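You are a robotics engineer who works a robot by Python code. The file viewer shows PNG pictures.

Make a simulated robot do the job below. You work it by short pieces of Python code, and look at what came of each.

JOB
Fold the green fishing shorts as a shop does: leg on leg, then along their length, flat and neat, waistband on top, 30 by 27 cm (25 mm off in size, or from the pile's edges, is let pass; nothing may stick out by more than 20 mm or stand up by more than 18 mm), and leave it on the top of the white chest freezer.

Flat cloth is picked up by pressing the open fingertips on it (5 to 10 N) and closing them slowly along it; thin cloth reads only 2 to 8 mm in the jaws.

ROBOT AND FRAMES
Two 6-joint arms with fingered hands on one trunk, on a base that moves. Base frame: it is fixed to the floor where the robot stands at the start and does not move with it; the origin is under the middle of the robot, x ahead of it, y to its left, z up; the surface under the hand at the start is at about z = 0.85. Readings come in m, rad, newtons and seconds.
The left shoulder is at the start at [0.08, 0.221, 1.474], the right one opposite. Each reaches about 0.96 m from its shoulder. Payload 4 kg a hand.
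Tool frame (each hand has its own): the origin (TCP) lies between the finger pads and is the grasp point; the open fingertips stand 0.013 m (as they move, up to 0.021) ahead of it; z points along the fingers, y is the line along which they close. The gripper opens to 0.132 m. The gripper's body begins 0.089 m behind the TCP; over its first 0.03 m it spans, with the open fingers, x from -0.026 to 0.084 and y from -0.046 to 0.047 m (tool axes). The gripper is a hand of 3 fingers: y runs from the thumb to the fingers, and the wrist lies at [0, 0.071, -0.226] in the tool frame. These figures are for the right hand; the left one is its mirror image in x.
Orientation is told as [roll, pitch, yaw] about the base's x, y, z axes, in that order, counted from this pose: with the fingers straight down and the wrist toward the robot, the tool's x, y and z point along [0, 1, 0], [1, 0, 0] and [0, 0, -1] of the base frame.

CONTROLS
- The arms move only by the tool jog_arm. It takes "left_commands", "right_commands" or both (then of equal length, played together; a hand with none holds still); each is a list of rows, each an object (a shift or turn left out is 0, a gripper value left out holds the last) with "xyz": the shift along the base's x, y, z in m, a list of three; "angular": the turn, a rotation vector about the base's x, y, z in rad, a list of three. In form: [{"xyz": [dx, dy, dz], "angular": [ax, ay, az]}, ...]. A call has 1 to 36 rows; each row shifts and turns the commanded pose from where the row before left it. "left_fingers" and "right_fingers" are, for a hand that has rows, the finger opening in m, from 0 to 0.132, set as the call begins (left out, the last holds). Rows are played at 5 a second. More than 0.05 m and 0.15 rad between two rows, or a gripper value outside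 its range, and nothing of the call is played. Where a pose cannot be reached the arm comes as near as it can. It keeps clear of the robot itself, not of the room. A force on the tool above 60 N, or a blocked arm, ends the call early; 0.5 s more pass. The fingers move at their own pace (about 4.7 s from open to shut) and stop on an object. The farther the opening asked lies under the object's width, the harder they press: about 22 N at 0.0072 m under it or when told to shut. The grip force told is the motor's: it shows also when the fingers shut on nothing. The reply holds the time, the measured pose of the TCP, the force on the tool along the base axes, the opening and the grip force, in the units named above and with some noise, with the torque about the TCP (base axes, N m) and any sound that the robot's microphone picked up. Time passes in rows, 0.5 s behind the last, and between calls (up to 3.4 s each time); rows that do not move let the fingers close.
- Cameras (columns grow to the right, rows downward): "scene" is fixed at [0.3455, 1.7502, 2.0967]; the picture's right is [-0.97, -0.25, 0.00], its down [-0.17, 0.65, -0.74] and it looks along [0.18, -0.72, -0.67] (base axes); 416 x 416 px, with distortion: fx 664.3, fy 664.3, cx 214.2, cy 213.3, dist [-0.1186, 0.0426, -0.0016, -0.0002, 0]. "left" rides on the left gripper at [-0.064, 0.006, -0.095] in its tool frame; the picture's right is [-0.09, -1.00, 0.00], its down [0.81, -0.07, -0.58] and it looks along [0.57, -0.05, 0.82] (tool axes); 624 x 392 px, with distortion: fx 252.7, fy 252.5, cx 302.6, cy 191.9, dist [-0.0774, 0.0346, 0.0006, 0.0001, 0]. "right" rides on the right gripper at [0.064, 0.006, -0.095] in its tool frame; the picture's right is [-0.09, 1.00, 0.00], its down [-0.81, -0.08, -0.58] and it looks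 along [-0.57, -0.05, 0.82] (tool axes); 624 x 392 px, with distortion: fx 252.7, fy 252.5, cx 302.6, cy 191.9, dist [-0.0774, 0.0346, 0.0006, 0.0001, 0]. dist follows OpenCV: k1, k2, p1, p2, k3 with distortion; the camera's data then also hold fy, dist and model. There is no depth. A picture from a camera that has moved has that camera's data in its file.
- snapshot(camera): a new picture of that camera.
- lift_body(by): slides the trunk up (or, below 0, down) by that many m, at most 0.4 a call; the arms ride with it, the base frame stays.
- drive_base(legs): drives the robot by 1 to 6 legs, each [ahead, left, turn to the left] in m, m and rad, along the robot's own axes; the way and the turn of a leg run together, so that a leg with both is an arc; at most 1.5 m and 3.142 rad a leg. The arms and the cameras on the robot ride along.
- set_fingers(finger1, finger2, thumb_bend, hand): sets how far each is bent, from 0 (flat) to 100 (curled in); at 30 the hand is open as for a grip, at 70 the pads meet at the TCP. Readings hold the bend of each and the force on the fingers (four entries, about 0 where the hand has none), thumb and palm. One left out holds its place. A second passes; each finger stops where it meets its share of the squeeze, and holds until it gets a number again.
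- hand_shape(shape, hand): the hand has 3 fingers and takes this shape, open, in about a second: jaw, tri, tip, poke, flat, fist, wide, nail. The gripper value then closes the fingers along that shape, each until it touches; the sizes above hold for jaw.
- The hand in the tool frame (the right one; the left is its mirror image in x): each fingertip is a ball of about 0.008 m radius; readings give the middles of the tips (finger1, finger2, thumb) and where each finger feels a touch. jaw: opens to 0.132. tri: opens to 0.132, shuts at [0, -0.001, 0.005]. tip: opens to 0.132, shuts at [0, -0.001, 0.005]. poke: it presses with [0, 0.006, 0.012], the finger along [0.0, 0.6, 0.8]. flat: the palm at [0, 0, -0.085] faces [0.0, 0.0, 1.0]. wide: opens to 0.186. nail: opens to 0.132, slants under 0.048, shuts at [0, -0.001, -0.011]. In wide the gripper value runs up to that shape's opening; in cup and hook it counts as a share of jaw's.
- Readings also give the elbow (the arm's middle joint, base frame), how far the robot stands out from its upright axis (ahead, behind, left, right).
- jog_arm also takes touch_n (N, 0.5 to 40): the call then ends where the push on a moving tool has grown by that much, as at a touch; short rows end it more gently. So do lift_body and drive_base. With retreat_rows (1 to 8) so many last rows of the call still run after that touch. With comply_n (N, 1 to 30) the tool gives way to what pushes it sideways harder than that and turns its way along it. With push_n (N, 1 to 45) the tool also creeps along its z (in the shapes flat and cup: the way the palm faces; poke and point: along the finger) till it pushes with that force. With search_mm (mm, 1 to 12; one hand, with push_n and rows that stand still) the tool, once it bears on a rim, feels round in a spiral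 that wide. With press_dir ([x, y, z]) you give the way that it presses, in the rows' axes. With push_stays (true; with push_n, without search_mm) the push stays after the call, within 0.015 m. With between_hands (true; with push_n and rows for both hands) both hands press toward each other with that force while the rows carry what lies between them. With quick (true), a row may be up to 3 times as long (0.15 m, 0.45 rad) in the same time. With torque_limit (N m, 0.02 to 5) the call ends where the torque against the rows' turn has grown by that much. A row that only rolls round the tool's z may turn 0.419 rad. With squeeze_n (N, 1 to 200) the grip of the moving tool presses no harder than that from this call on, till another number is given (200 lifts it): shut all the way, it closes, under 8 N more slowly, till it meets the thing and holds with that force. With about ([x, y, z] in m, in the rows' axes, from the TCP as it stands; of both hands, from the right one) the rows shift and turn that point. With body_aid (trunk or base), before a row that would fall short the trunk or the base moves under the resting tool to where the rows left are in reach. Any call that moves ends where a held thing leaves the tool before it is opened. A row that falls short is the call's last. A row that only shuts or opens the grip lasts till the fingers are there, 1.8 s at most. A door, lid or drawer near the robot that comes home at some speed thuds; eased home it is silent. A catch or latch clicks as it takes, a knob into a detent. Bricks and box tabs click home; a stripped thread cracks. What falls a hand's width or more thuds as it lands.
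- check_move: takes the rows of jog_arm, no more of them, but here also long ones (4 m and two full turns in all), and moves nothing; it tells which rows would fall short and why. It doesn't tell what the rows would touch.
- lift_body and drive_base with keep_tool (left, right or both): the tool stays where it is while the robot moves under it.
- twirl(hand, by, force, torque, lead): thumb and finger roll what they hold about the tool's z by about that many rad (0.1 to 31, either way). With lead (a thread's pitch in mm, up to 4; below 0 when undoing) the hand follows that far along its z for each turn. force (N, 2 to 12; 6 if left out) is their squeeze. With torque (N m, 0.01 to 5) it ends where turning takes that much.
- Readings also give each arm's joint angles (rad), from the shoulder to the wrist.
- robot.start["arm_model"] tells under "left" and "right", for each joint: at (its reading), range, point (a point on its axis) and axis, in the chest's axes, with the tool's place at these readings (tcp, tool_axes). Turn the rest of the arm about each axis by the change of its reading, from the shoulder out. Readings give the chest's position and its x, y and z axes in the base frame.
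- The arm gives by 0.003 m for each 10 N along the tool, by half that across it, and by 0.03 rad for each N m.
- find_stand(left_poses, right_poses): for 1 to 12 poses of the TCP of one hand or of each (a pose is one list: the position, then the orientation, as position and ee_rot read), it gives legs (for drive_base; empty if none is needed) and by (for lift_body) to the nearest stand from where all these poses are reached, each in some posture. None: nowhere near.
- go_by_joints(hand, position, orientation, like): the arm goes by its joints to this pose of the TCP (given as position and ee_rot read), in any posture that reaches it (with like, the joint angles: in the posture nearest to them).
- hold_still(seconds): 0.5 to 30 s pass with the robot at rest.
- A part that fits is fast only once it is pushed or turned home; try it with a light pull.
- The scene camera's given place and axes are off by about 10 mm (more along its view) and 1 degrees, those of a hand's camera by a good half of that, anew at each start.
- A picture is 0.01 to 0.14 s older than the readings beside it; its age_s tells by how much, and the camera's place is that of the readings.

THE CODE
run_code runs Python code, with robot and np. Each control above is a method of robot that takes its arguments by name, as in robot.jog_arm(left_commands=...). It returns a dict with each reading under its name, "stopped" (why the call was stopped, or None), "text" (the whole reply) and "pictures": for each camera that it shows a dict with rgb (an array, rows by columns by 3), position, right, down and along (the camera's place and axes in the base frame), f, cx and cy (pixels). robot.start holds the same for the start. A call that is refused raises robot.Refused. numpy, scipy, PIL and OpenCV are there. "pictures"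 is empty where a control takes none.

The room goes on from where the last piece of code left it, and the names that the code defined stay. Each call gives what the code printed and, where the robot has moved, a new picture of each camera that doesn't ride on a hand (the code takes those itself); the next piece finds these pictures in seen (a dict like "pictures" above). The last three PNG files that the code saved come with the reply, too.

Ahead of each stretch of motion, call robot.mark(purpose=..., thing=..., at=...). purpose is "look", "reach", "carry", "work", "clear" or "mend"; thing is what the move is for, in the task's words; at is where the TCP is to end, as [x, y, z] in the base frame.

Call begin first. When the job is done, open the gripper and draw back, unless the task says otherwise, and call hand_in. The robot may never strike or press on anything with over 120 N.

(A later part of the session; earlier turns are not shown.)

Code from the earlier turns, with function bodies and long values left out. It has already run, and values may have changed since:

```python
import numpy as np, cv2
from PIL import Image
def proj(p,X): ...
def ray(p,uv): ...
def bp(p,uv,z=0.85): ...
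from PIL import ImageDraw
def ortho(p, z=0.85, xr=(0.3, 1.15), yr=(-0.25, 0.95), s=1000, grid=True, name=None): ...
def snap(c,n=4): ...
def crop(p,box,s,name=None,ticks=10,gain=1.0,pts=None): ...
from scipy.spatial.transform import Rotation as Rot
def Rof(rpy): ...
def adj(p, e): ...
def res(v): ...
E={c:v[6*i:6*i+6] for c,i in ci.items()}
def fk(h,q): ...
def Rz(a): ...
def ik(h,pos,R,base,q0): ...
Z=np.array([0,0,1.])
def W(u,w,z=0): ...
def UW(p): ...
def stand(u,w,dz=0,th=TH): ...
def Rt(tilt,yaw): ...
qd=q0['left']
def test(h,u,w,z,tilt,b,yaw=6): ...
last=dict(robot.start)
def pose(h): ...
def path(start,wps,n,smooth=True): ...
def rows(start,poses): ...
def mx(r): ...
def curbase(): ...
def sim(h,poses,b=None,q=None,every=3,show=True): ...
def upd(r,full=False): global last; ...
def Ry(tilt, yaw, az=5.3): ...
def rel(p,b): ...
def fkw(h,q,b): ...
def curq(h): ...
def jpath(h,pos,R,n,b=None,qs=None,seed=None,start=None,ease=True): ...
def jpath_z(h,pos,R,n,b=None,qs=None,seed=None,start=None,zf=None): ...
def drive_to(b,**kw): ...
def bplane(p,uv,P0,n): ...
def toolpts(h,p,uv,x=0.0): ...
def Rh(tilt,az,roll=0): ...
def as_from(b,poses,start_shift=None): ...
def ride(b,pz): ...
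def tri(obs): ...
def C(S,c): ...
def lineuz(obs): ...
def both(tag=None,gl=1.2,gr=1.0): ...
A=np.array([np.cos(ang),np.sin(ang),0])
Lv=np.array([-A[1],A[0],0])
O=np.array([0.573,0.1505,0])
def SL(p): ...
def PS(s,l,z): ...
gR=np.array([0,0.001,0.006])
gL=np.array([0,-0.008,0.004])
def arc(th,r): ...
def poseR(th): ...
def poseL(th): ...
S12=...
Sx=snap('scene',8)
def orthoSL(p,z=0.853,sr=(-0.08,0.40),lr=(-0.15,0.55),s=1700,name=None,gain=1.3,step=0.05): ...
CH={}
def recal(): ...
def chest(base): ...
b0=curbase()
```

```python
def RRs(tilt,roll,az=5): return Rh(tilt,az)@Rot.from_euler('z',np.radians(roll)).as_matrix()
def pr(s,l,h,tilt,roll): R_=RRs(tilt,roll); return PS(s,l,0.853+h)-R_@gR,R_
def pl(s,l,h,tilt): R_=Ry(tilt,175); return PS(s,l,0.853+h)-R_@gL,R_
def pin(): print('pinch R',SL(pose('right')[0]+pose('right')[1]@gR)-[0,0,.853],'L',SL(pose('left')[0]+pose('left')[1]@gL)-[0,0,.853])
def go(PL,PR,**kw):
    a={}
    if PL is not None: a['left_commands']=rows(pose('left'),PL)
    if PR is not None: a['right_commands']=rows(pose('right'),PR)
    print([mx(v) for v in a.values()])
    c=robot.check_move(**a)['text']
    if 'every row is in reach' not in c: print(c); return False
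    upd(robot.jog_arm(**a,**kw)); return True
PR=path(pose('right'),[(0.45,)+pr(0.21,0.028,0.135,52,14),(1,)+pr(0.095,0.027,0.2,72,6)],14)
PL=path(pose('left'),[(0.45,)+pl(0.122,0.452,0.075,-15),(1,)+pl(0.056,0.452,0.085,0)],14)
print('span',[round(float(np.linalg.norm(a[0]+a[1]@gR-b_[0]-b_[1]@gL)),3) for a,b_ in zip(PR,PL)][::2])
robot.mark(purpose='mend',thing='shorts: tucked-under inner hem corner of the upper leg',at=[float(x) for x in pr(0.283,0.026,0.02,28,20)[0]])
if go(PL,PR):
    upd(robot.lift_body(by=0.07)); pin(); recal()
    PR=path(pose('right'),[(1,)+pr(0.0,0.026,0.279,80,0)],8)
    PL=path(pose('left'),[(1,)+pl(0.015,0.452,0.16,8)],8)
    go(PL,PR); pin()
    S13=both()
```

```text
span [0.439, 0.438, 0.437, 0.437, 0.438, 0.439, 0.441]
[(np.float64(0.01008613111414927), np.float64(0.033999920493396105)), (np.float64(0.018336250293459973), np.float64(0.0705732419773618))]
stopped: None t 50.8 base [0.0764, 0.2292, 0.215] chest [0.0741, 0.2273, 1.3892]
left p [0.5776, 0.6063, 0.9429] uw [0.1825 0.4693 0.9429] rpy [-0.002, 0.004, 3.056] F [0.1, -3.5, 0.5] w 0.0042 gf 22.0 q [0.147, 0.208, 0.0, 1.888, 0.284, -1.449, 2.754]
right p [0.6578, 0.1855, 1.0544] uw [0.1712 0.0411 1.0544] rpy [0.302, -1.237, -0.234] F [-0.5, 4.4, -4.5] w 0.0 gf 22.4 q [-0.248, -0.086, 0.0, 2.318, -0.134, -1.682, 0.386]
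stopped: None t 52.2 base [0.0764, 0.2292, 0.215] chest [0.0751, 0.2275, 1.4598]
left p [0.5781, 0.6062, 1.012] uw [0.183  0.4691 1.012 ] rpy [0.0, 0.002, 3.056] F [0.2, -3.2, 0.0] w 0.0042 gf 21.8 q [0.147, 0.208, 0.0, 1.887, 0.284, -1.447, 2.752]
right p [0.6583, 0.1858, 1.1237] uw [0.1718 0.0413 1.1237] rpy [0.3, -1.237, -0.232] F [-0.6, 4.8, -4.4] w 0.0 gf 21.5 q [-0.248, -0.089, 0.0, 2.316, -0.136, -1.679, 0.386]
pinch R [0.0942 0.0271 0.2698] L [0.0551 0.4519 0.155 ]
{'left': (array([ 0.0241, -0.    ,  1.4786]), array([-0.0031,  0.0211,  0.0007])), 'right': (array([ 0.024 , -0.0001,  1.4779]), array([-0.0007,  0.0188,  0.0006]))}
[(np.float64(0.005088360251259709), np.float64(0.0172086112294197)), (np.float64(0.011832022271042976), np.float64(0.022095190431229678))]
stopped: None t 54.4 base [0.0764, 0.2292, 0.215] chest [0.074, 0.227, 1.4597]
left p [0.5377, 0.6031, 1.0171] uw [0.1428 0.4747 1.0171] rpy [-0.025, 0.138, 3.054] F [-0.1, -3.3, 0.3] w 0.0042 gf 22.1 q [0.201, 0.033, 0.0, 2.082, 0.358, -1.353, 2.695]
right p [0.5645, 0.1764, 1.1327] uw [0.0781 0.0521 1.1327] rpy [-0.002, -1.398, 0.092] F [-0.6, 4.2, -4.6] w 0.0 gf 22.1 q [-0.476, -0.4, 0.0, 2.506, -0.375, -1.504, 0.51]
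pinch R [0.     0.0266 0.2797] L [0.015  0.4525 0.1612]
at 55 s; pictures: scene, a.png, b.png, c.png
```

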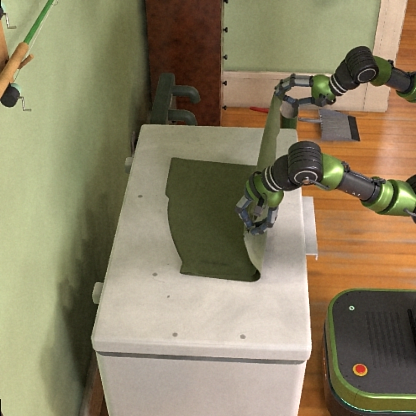

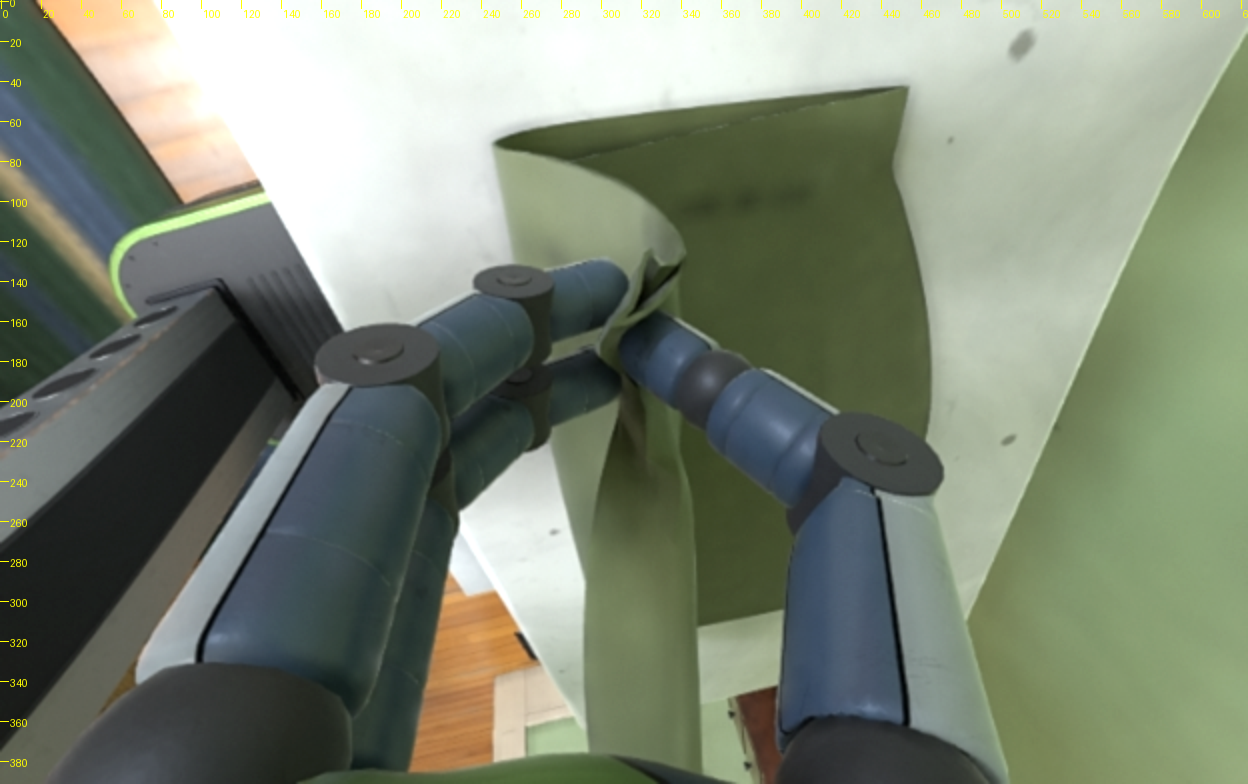

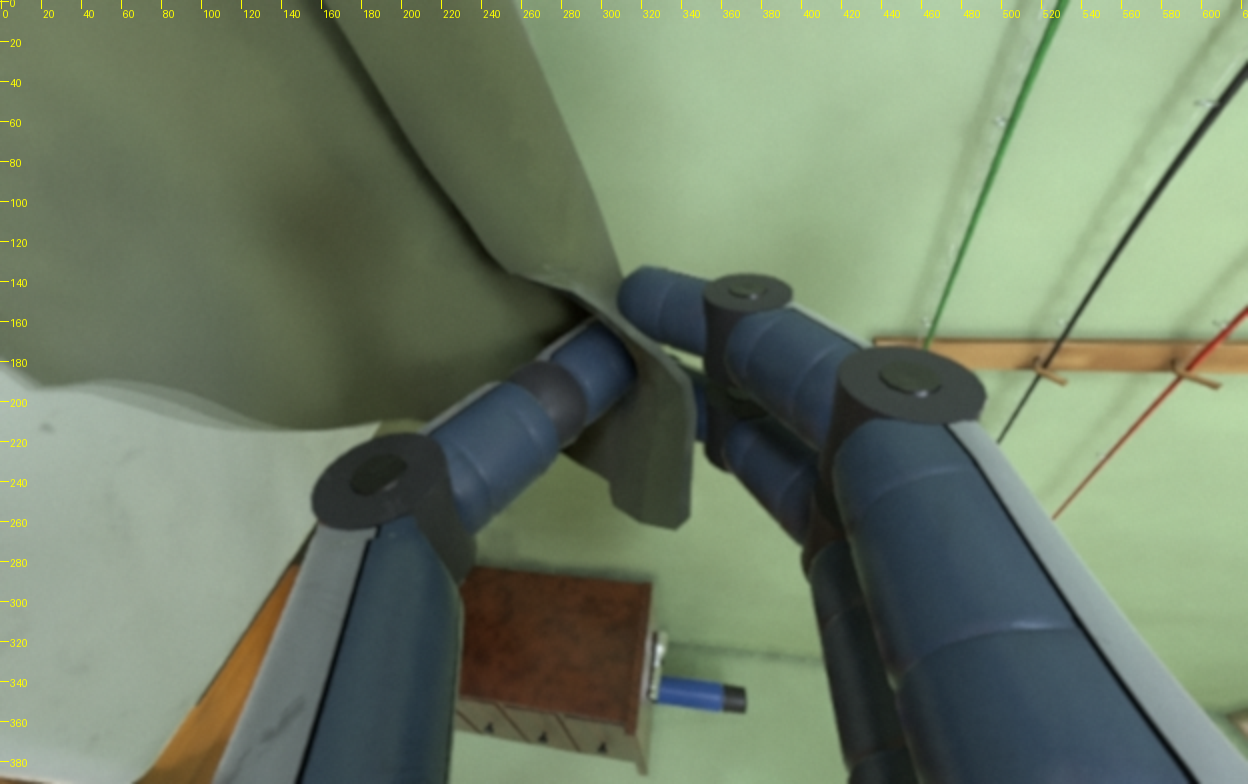

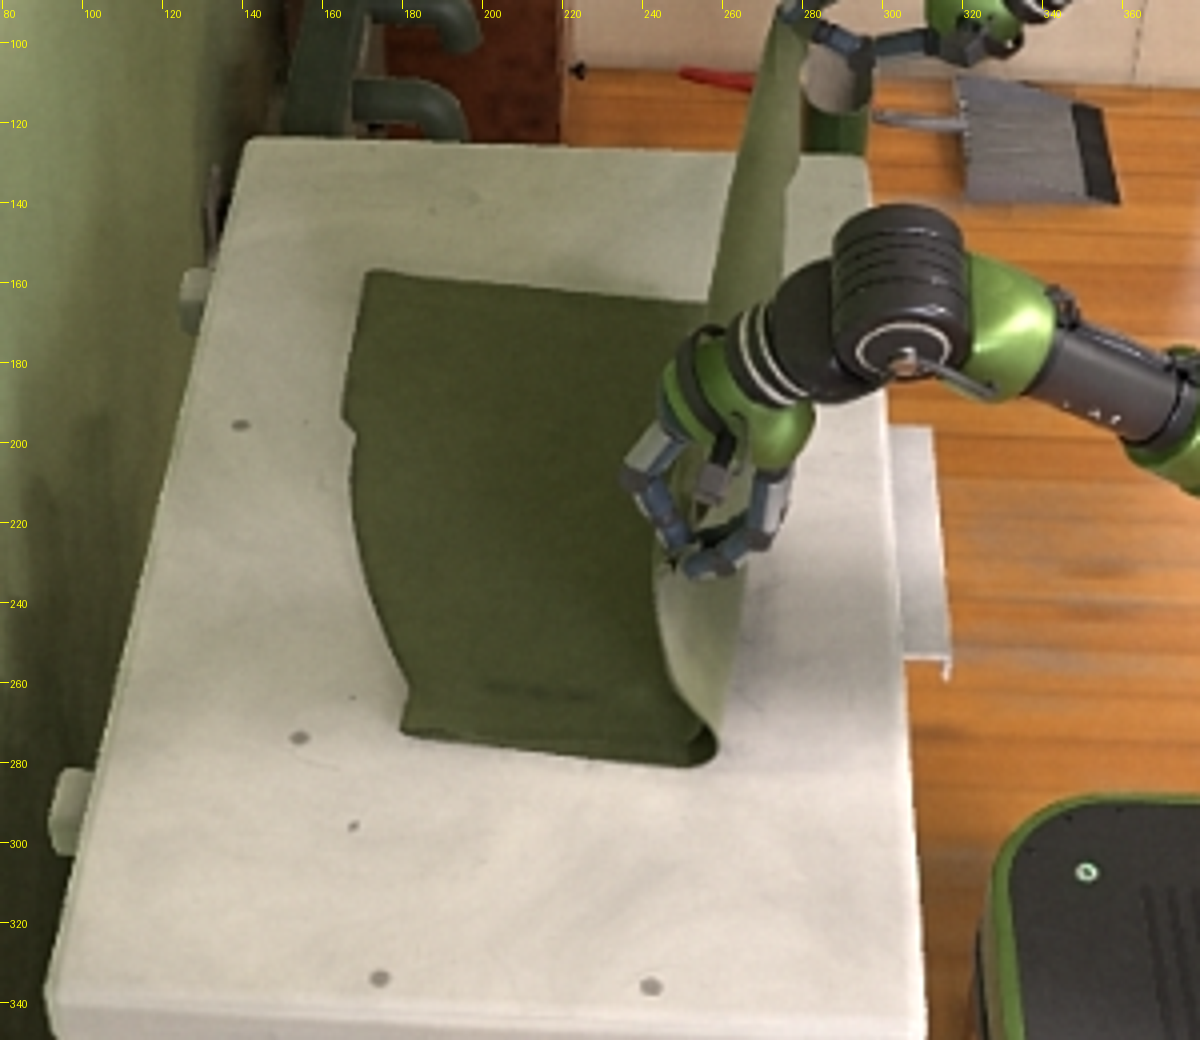

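```python
rc=C(S13,'right'); print('cam',SL(rc['position']))
for uv in [(20,192),(0,183),(60,190),(100,203),(140,214),(190,211)]:
    print(uv,'l=0',SL(bplane(rc,[uv],PS(0,0.0,0),Lv))[0]-[0,0,.853],'s=0.015',SL(bplane(rc,[uv],PS(0.015,0.0,0),A))[0]-[0,0,.853])
for s,l,h in [(0.034,0,0),(0.02,0,0.03),(0.0,0,0.03),(0.06,0,0.03),(0.1,0,0),(0.15,0,0),(0.31,0,0)]:
    print((s,l,h),proj(rc,PS(s,l,0.853+h))[0],proj(C(S13,'scene'),PS(s,l,0.853+h))[0],proj(C(S13,'left'),PS(s,l,0.853+h))[0])
crop(S13['right'],(0,120,220,300),6,'a.png',gain=1.7)
crop(snap('scene',6),(230,80,310,190),10,'b.png',gain=1.5)
```

```text
cam [-0.0989  0.0882  1.1498]
(20, 192) l=0 [ 0.0134 -0.      0.0392] s=0.015 [ 0.015  -0.0013  0.0354]
(0, 183) l=0 [0.025  0.     0.0003] s=0.015 [0.015  0.0071 0.0242]
(60, 190) l=0 [ 0.0176 -0.      0.0743] s=0.015 [0.015  0.0019 0.0791]
(100, 203) l=0 [ 0.0042 -0.      0.1276] s=0.015 [ 0.015  -0.0092  0.1099]
(140, 214) l=0 [-0.0043  0.      0.1684] s=0.015 [ 0.015  -0.018   0.1421]
(190, 211) l=0 [0.0009 0.     0.201 ] s=0.015 [ 0.015  -0.0125  0.1874]
(0.034, 0, 0) [ 12.5246 177.4234] [261.6793 165.9667] [321.9108 320.9477]
(0.02, 0, 0.03) [ 20.6564 187.0163] [266.8745 158.5781] [317.958 336.696]
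(0.0, 0, 0.03) [-11.1854 202.0505] [273.4939 159.3223] [307.9732 338.552 ]
(0.06, 0, 0.03) [ 67.344  163.3423] [253.6731 157.0975] [337.7635 332.936 ]
(0.1, 0, 0) [ 80.266  145.7208] [240.1679 163.5312] [352.9249 315.0892]
(0.15, 0, 0) [114.9716 128.5461] [223.9698 161.7045] [375.9553 310.5824]
(0.31, 0, 0) [184.4794  94.0571] [172.7821 155.9729] [446.4864 296.1362]
at 57 s; pictures: a.png, b.png
```

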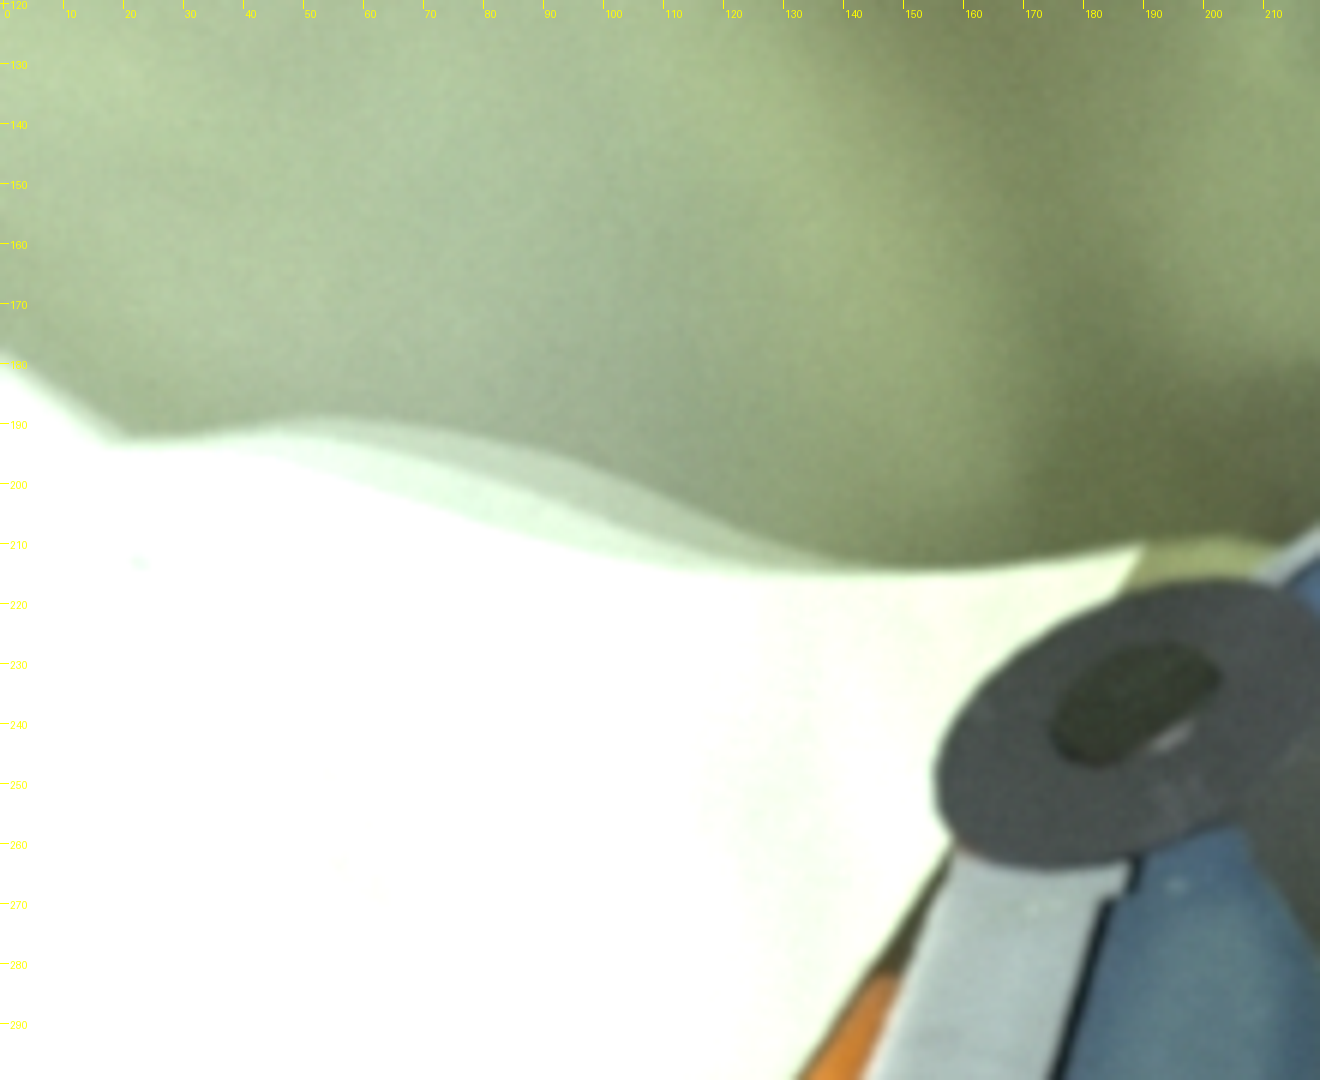

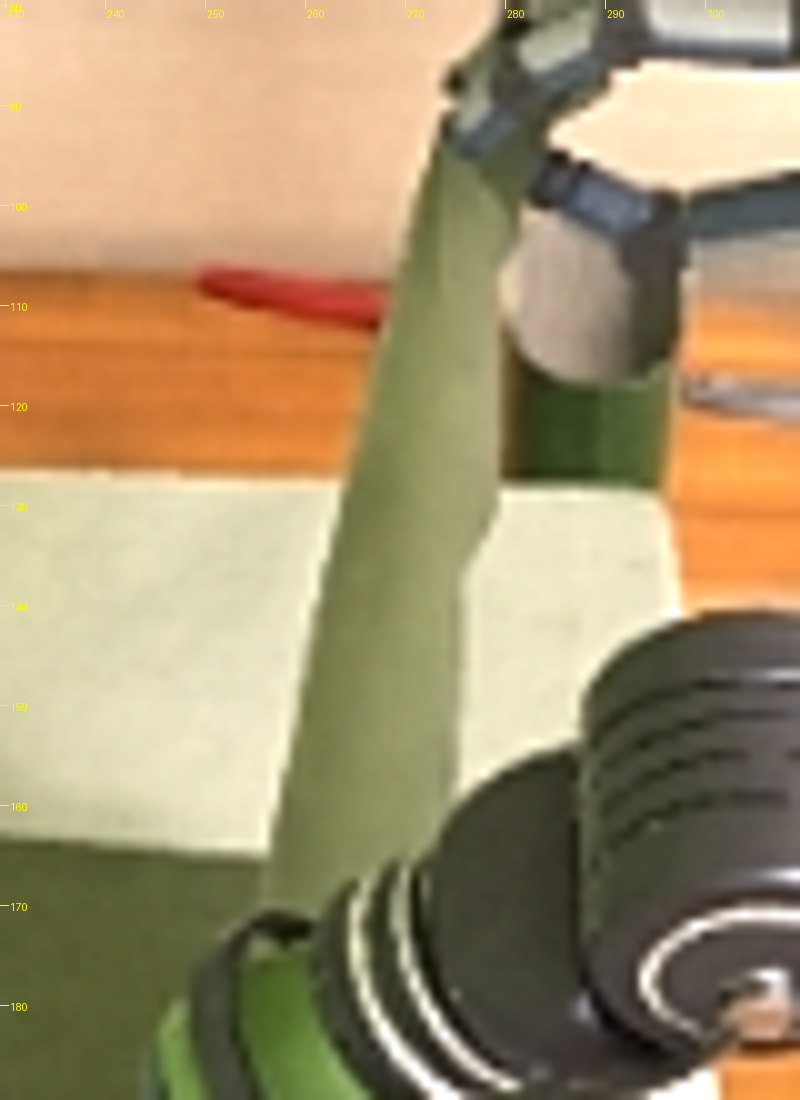

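```python
wR=[(0.10,0.004,0.257,80,0),(0.18,0.016,0.241,78,0),(0.30,0.05,0.226,74,3),(0.46,0.10,0.19,64,7),(0.66,0.16,0.135,52,11),(0.86,0.22,0.076,38,16),(1,0.256,0.036,28,20)]
wL=[(0.10,0.017,0.152,8),(0.18,0.022,0.146,6),(0.30,0.04,0.137,2),(0.46,0.068,0.114,-5),(0.66,0.10,0.082,-12),(0.86,0.13,0.05,-18),(1,0.145,0.03,-20)]
PR=path(pose('right'),[(f,)+pr(s,0.0275,h,t,ro) for f,s,h,t,ro in wR],32)
PL=path(pose('left'),[(f,)+pl(s,0.452,h,t) for f,s,h,t in wL],32)
print('span',[round(float(np.linalg.norm(a[0]+a[1]@gR-b_[0]-b_[1]@gL)),3) for a,b_ in zip(PR,PL)][::3])
robot.mark(purpose='work',thing='shorts: lay leg on leg',at=[float(x) for x in PR[-1][0]])
if go(PL,PR):
    pin(); S14=both()
```

```text
span [0.441, 0.437, 0.434, 0.434, 0.433, 0.432, 0.432, 0.432, 0.433, 0.435, 0.438]
[(np.float64(0.007414632108400583), np.float64(0.023861923367109978)), (np.float64(0.013334883408920983), np.float64(0.041951960320320225))]
stopped: None t 64.2 base [0.0764, 0.2292, 0.215] chest [0.0778, 0.228, 1.4596]
left p [0.6705, 0.615, 0.8886] uw [0.2751 0.458  0.8886] rpy [0.07, -0.342, 3.042] F [0.6, -3.0, -0.2] w 0.0042 gf 21.9 q [0.072, 0.656, 0.0, 0.853, 0.195, -1.199, 2.747]
right p [0.8228, 0.2012, 0.8936] uw [0.3358 0.0213 0.8936] rpy [0.178, -0.457, -0.302] F [-1.3, 2.7, -1.8] w 0.0 gf 21.9 q [-0.03, 0.639, 0.0, 0.883, 0.246, -1.658, 0.454]
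pinch R [0.2571 0.027  0.0357] L [0.146  0.452  0.0292]
at 64 s; pictures: scene, a.png, b.png, c.png
```

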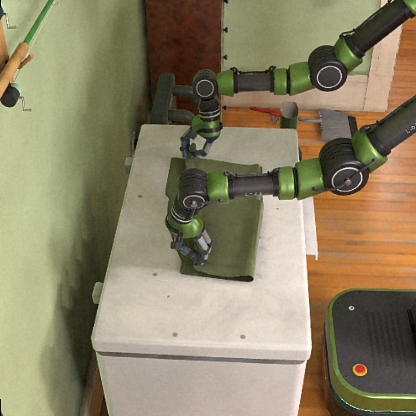

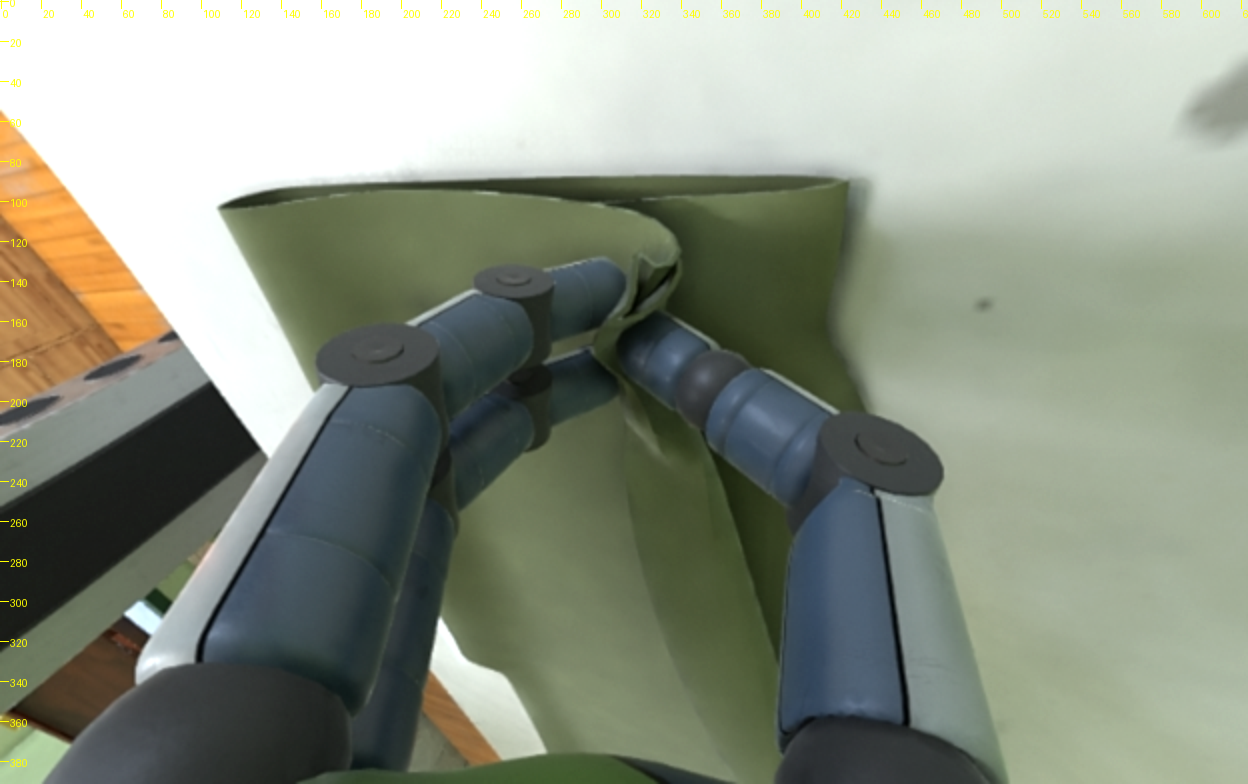

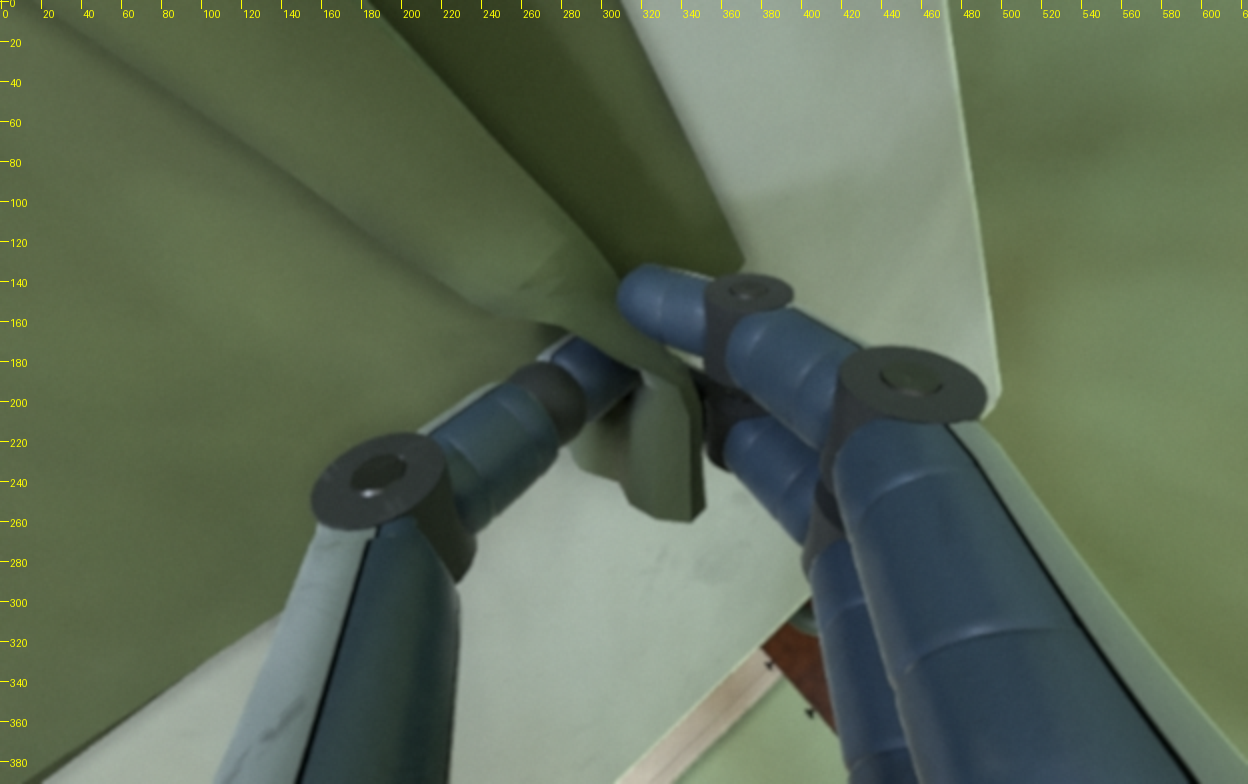

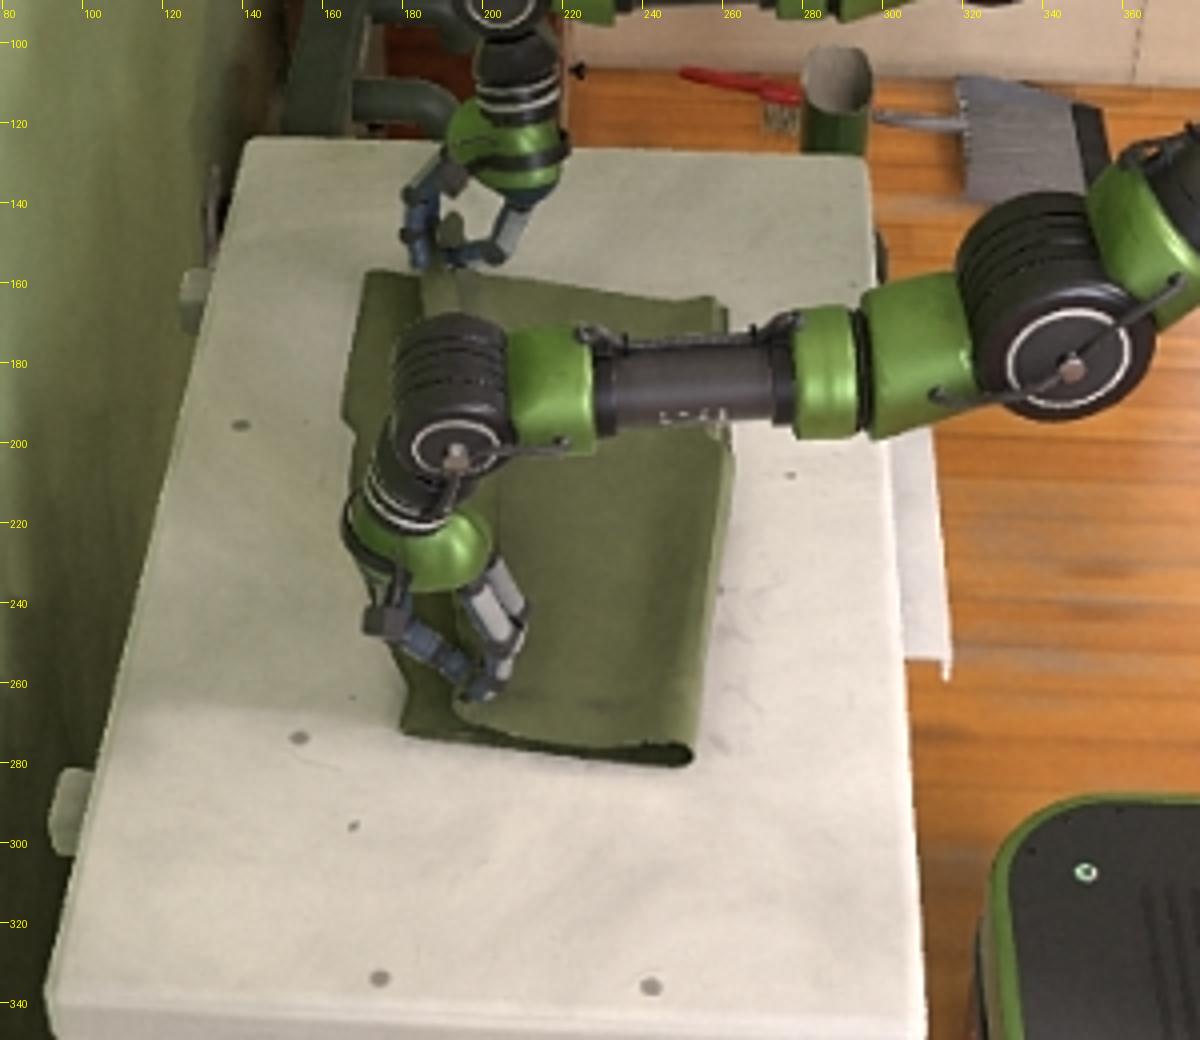

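```python
PR=path(pose('right'),[(1,)+pr(0.268,0.0275,0.033,31,20)],7)
PL=path(pose('left'),[(1,)+pl(0.156,0.453,0.029,-14)],7)
robot.mark(purpose='clear',thing='shorts: outer edge of the upper leg',at=[float(x) for x in PR[-1][0]])
if go(PL,PR,left_fingers=0.035,right_fingers=0.035):
    pin(); S15=both()
```

```text
[(np.float64(0.0013459762016819012), np.float64(0.014935589333645577)), (np.float64(0.0015853326033615379), np.float64(0.007562117070946421))]
stopped: None t 66.7 base [0.0764, 0.2292, 0.215] chest [0.0777, 0.228, 1.4597]
left p [0.6794, 0.6179, 0.8878] uw [0.2844 0.459  0.8878] rpy [0.042, -0.246, 3.049] F [-0.4, 0.1, -0.1] w 0.0354 gf 0.1 q [0.077, 0.6, 0.0, 0.949, 0.215, -1.143, 2.728]
right p [0.8338, 0.202, 0.8908] uw [0.3467 0.0197 0.8908] rpy [0.204, -0.51, -0.314] F [-0.9, 0.3, -2.7] w 0.0372 gf 0.1 q [-0.03, 0.634, 0.0, 0.873, 0.237, -1.588, 0.438]
pinch R [0.2684 0.0268 0.0332] L [0.1558 0.4542 0.029 ]
at 67 s; pictures: scene, a.png, b.png, c.png
```

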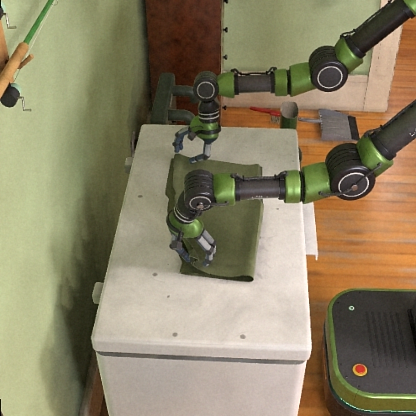

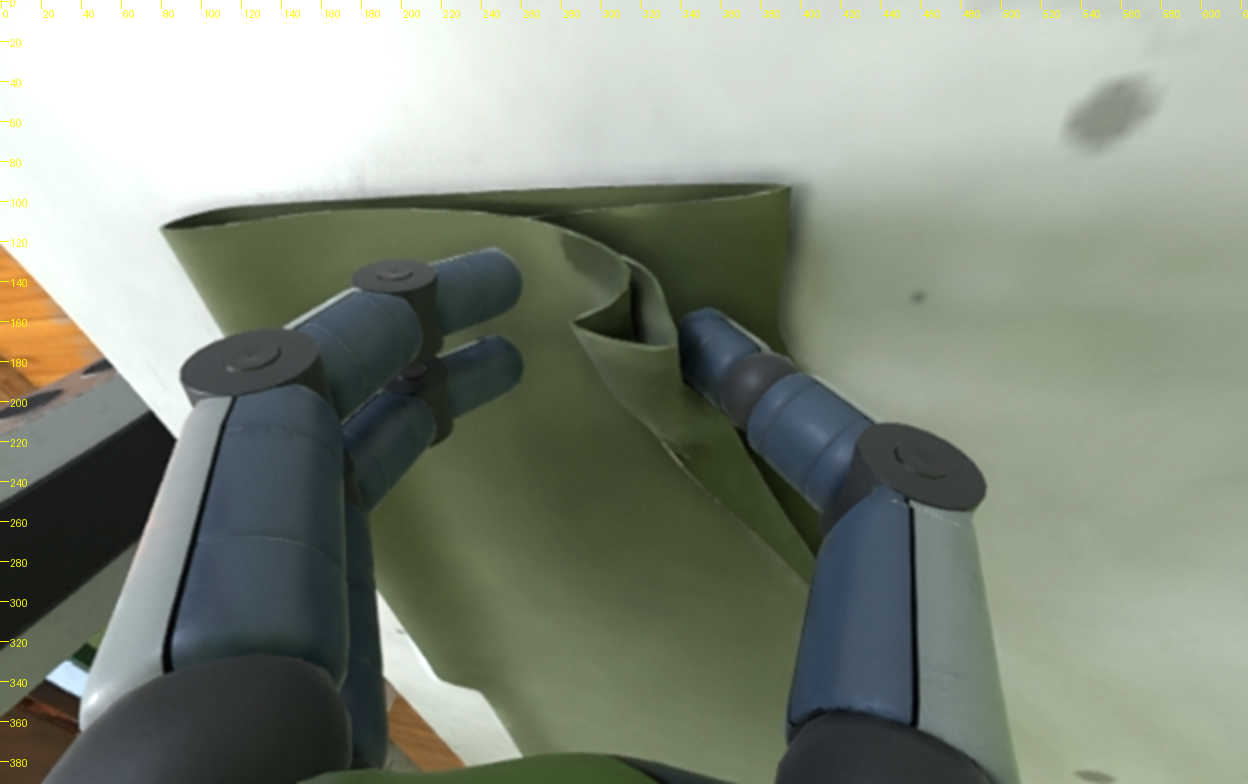

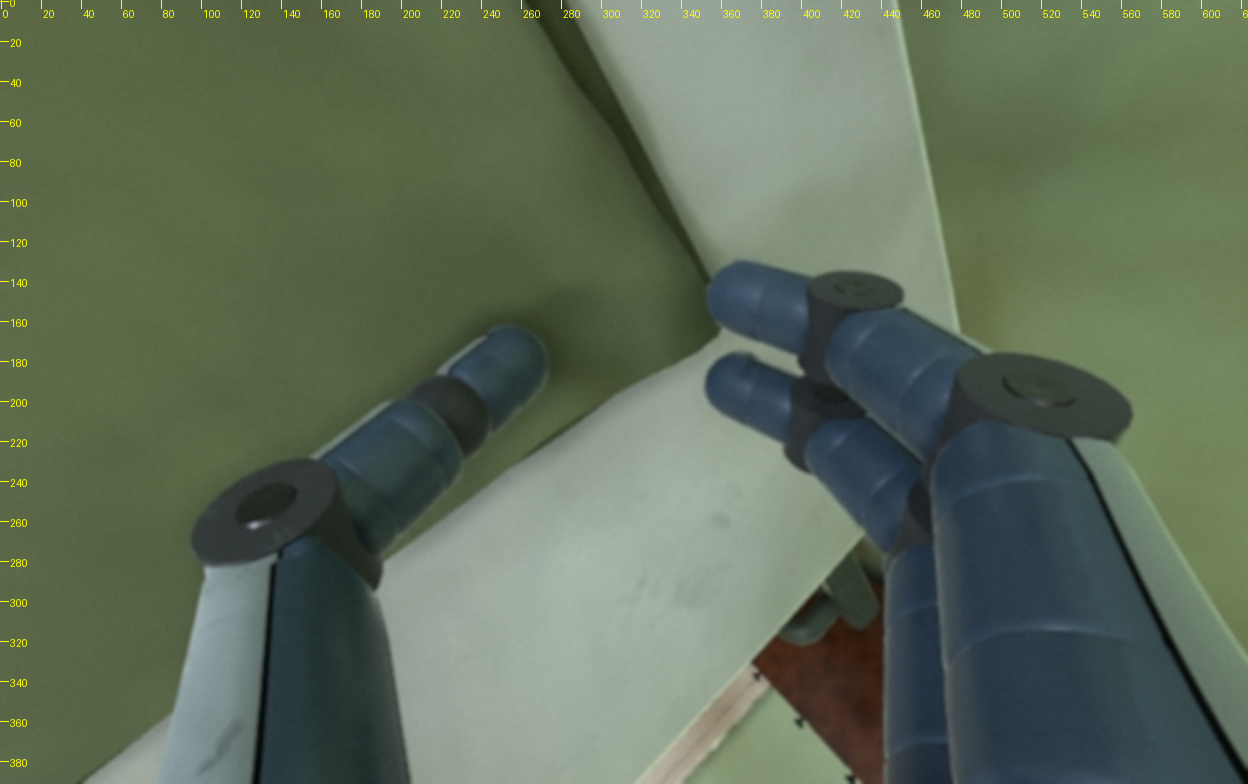

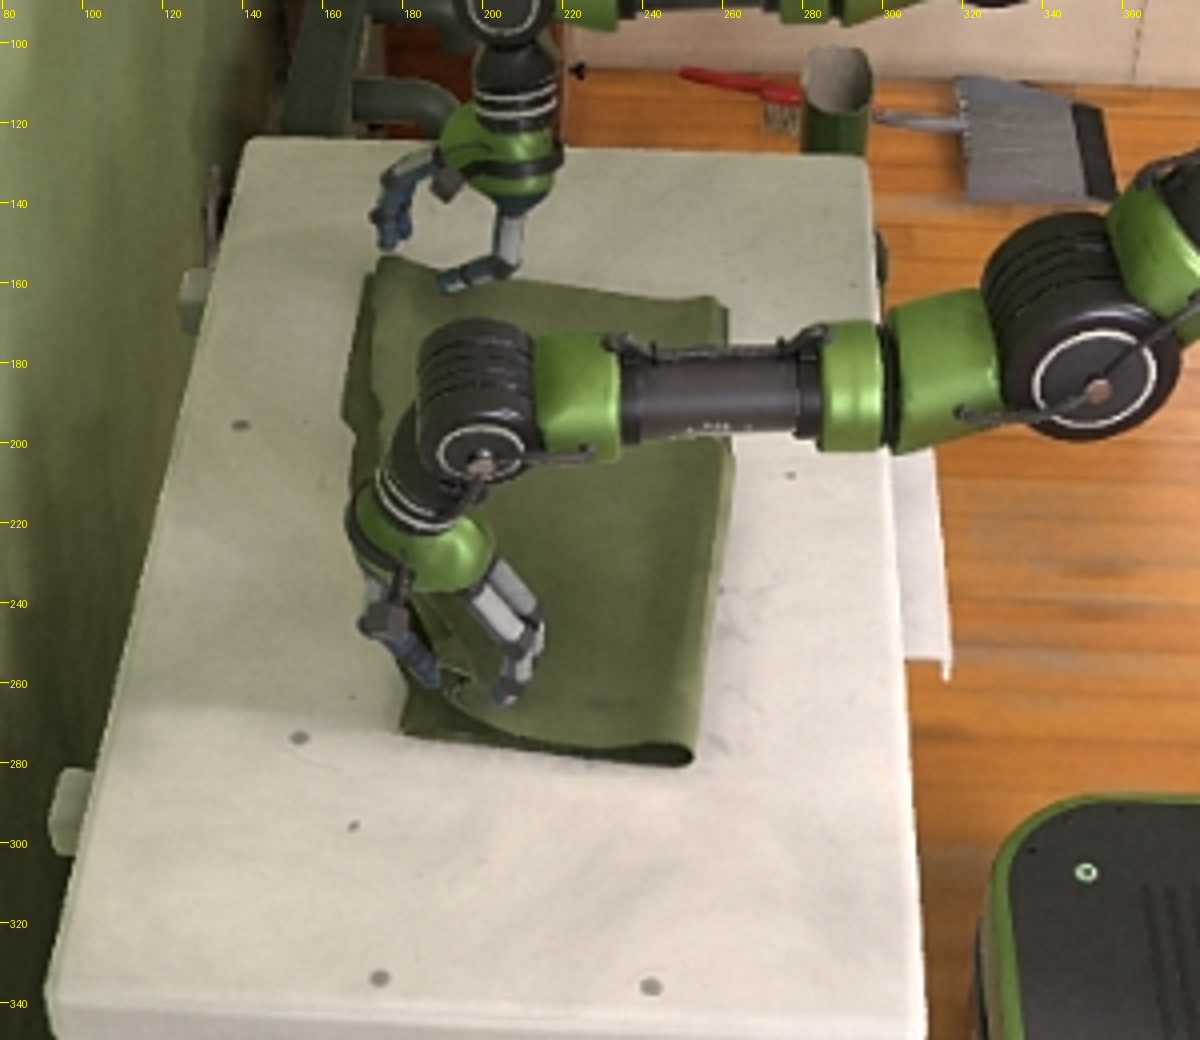

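```python
recal(); b=curbase()
def relW(x,y,z,b=None):
    b=b or curbase(); return Rz(b[2])@np.array([x,y,0])+np.array([b[0],b[1],z])
def Rl(tilt,yaw):
    # hand turned by yaw; fingers (two) side lowered by tilt, i.e. the hand points away from its fingers' side
    return Rz(np.radians(yaw))@Rof([0,np.radians(tilt),0])
print(Rl(10,95)[:,2],Rl(10,95)[:,1])
PL=path(pose('left'),[(0.25,)+pl(0.187,0.454,0.036,-4),(0.45,)+pl(0.195,0.462,0.085,2),(1,PS(0.12,0.50,0.98),Rl(10,95.3))],22)
PR=path(pose('right'),[(0.3,)+pr(0.262,0.02,0.11,42,14),(1,relW(0.40,-0.30,1.03),Rh(62,8))],22)
sim('left',PL,every=4); sim('right',PR,every=4)
robot.mark(purpose='clear',thing='shorts: outer edge of the upper leg',at=[float(x) for x in PL[-1][0]])
if go(PL,PR,left_fingers=0.065):
    S16=both(); orthoSL(C(S16,'scene'),z=0.857,name='b.png')
```

```text
{'left': (array([0.0255, 0.    , 1.4766]), array([-0.0004,  0.0199, -0.0007])), 'right': (array([ 0.0264, -0.0011,  1.4778]), array([-0.0007,  0.0207,  0.0016]))}
[ 0.0151 -0.173  -0.9848] [-0.0858  0.9811 -0.1736]
left 0 [0.292 0.458 0.888] q [ 0.08  0.6   0.95  0.23 -1.11  2.72] err 0.000 marg 0.28 elb [-0.07  0.45  1.17] wr [0.27 0.47 1.12]
left 4 [0.313 0.455 0.893] q [ 0.08  0.57  1.01  0.27 -1.01  2.69] err 0.000 marg 0.32 elb [-0.08  0.45  1.16] wr [0.26 0.47 1.12]
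left 8 [0.322 0.46  0.934] q [ 0.1   0.52  1.19  0.3  -1.05  2.68] err 0.000 marg 0.32 elb [-0.09  0.45  1.15] wr [0.25 0.48 1.16]
left 12 [0.32  0.47  0.957] q [ 0.17  0.55  1.2   0.58 -1.23  2.26] err 0.000 marg 0.74 elb [-0.08  0.47  1.16] wr [0.25 0.52 1.18]
left 16 [0.302 0.484 0.972] q [ 0.25  0.61  1.11  0.8  -1.54  1.84] err 0.000 marg 0.46 elb [-0.07  0.49  1.17] wr [0.26 0.57 1.19]
left 20 [0.271 0.502 0.98 ] q [ 0.3   0.68  1.01  0.86 -1.88  1.46] err 0.000 marg 0.12 elb [-0.06  0.51  1.19] wr [0.27 0.61 1.19]
left 21 [0.261 0.507 0.98 ] q [ 0.31  0.69  0.99  0.85 -1.97  1.36] err 0.000 marg 0.04 elb [-0.05  0.51  1.19] wr [0.27 0.61 1.19]
right 0 [0.346 0.02  0.905] q [-0.03  0.6   0.96  0.22 -1.62  0.44] err 0.000 marg 0.39 elb [-0.06 -0.01  1.17] wr [0.28 0.01 1.13]
right 4 [0.342 0.016 0.954] q [-0.04  0.51  1.25  0.17 -1.71  0.41] err 0.000 marg 0.30 elb [-0.09 -0.01  1.15] wr [0.25 0.01 1.17]
right 8 [0.325 0.008 0.982] q [-0.04  0.41  1.46  0.11 -1.74  0.34] err 0.000 marg 0.27 elb [-0.13 -0.01  1.13] wr [0.21 0.01 1.19]
right 12 [ 0.267 -0.012  1.005] q [-0.02  0.21  1.77  0.06 -1.79  0.25] err 0.000 marg 0.22 elb [-0.19 -0.01  1.1 ] wr [ 0.14 -0.01  1.2 ]
right 16 [ 0.171 -0.042  1.021] q [ 0.05 -0.07  2.12  0.04 -1.78  0.11] err 0.000 marg 0.23 elb [-0.29 -0.02  1.08] wr [ 0.03 -0.03  1.21]
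right 20 [ 0.047 -0.081  1.03 ] q [ 0.28 -0.45  2.42  0.08 -1.61 -0.17] err 0.000 marg 0.15 elb [-0.43  0.02  1.11] wr [-0.11 -0.07  1.2 ]
right 21 [ 0.013 -0.092  1.03 ] q [ 0.4  -0.56  2.47  0.12 -1.54 -0.3 ] err 0.000 marg 0.10 elb [-0.46  0.05  1.12] wr [-0.15 -0.08  1.2 ]
[(np.float64(0.01443434368441896), np.float64(0.11549213235706306)), (np.float64(0.03623357421331775), np.float64(0.03238652555675465))]
right hand would fall short: row 22 (row 22: the arm would meet the robot's body; short by 0.036 m and 0.035 rad; no clear posture reaches the last pose from here; it does with the base 0.0 m ahead and 0.1 to the left; it does with the tool turned by [-0.035, 0.262, 0.0] rad about the base axes; with body_aid the robot looks for a place from which the rows are in reach)
left fingertips at the last pose, as now bent (base frame): [[0.657, 0.684, 0.972], [0.633, 0.682, 0.972], [0.65, 0.632, 0.982]]
right fingertips at the last pose, as now bent (base frame): [[0.547, 0.035, 1.052], [0.55, 0.011, 1.052], [0.523, 0.02, 1.006]]
at 67 s; pictures: scene
```

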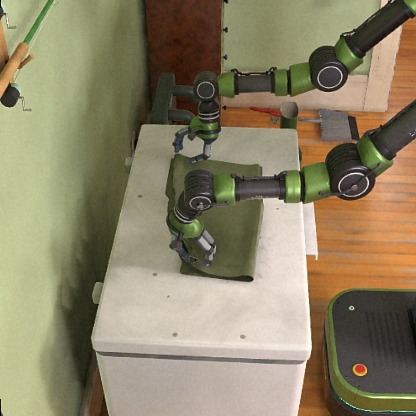

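```python
seedL=np.array([0.3,0.6,1.0,0.85,-1.7,1.4])
def feas(p,yaw,b,tr=range(-70,50,5)):
    ok=[]
    for t in tr:
        q,e,m,_=ik('left',p,Rl(t,yaw),b,seedL)
        if e<0.001 and m>0.03: ok.append(t)
    return ok[:1]+ok[-1:]
b=curbase()
for nm,bb in [('here',b),('right .25',stand(-0.39,-0.045,b[3])),('right .2',stand(-0.39,0.005,b[3]))]:
    print(nm)
    for s,l,h,yaw in [(0.105,0.455,0.12,95),(0.105,0.455,0.015,95),(0.12,0.35,0.14,99),(0.14,0.22,0.23,103),(0.155,0.1,0.13,107),(0.17,0.0,0.03,111)]:
        print((s,l,h),feas(PS(s,l,0.853+h),yaw,bb))
```

```text
here
(0.105, 0.455, 0.12) [-70, 20]
(0.105, 0.455, 0.015) [-70, 20]
(0.12, 0.35, 0.14) [-70, 45]
(0.14, 0.22, 0.23) [-70, 45]
(0.155, 0.1, 0.13) [-30, 45]
(0.17, 0.0, 0.03) [15, 30]
right .25
(0.105, 0.455, 0.12) [-70, 0]
(0.105, 0.455, 0.015) [-70, -15]
(0.12, 0.35, 0.14) [-70, -20]
(0.14, 0.22, 0.23) [-70, -65]
(0.155, 0.1, 0.13) [-70, 45]
(0.17, 0.0, 0.03) [-35, 45]
right .2
(0.105, 0.455, 0.12) [-70, 10]
(0.105, 0.455, 0.015) [-70, -10]
(0.12, 0.35, 0.14) [-70, -15]
(0.14, 0.22, 0.23) [-70, 45]
(0.155, 0.1, 0.13) [-65, 45]
(0.17, 0.0, 0.03) [-30, 45]
at 67 s; pictures: none, as the robot has not moved
```

```python
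PL=path(pose('left'),[(0.25,)+pl(0.187,0.454,0.036,-4),(0.45,)+pl(0.195,0.462,0.085,2),(1,PS(0.112,0.475,0.975),Rl(9,97))],22)
PR=path(pose('right'),[(0.3,)+pr(0.262,0.02,0.11,42,14),(1,relW(0.46,-0.265,1.03),Rh(62,8))],22)
if go(PL,PR,left_fingers=0.065):
    S16=both(); orthoSL(C(S16,'scene'),z=0.857,name='b.png')
```

```text
[(np.float64(0.014639959893896319), np.float64(0.11293384201647132)), (np.float64(0.02892795511510722), np.float64(0.03238652555675465))]
stopped: None t 71.9 base [0.0764, 0.2292, 0.215] chest [0.0763, 0.2279, 1.4597]
left p [0.642, 0.6336, 0.9764] uw [0.2512 0.4823 0.9764] rpy [-0.002, 0.164, 1.7] F [-0.2, 0.1, -0.1] w 0.0645 gf 0.0 q [0.276, 0.616, 0.0, 1.107, 0.866, -1.941, 1.445]
right p [0.5836, 0.0683, 1.032] uw [ 0.0738 -0.0576  1.032 ] rpy [0.0, -1.079, 0.134] F [-0.6, 1.2, -2.5] w 0.0372 gf 0.0 q [0.138, -0.394, 0.0, 2.379, 0.021, -1.602, -0.051]
at 72 s; pictures: scene, a.png, c.png, b.png
```

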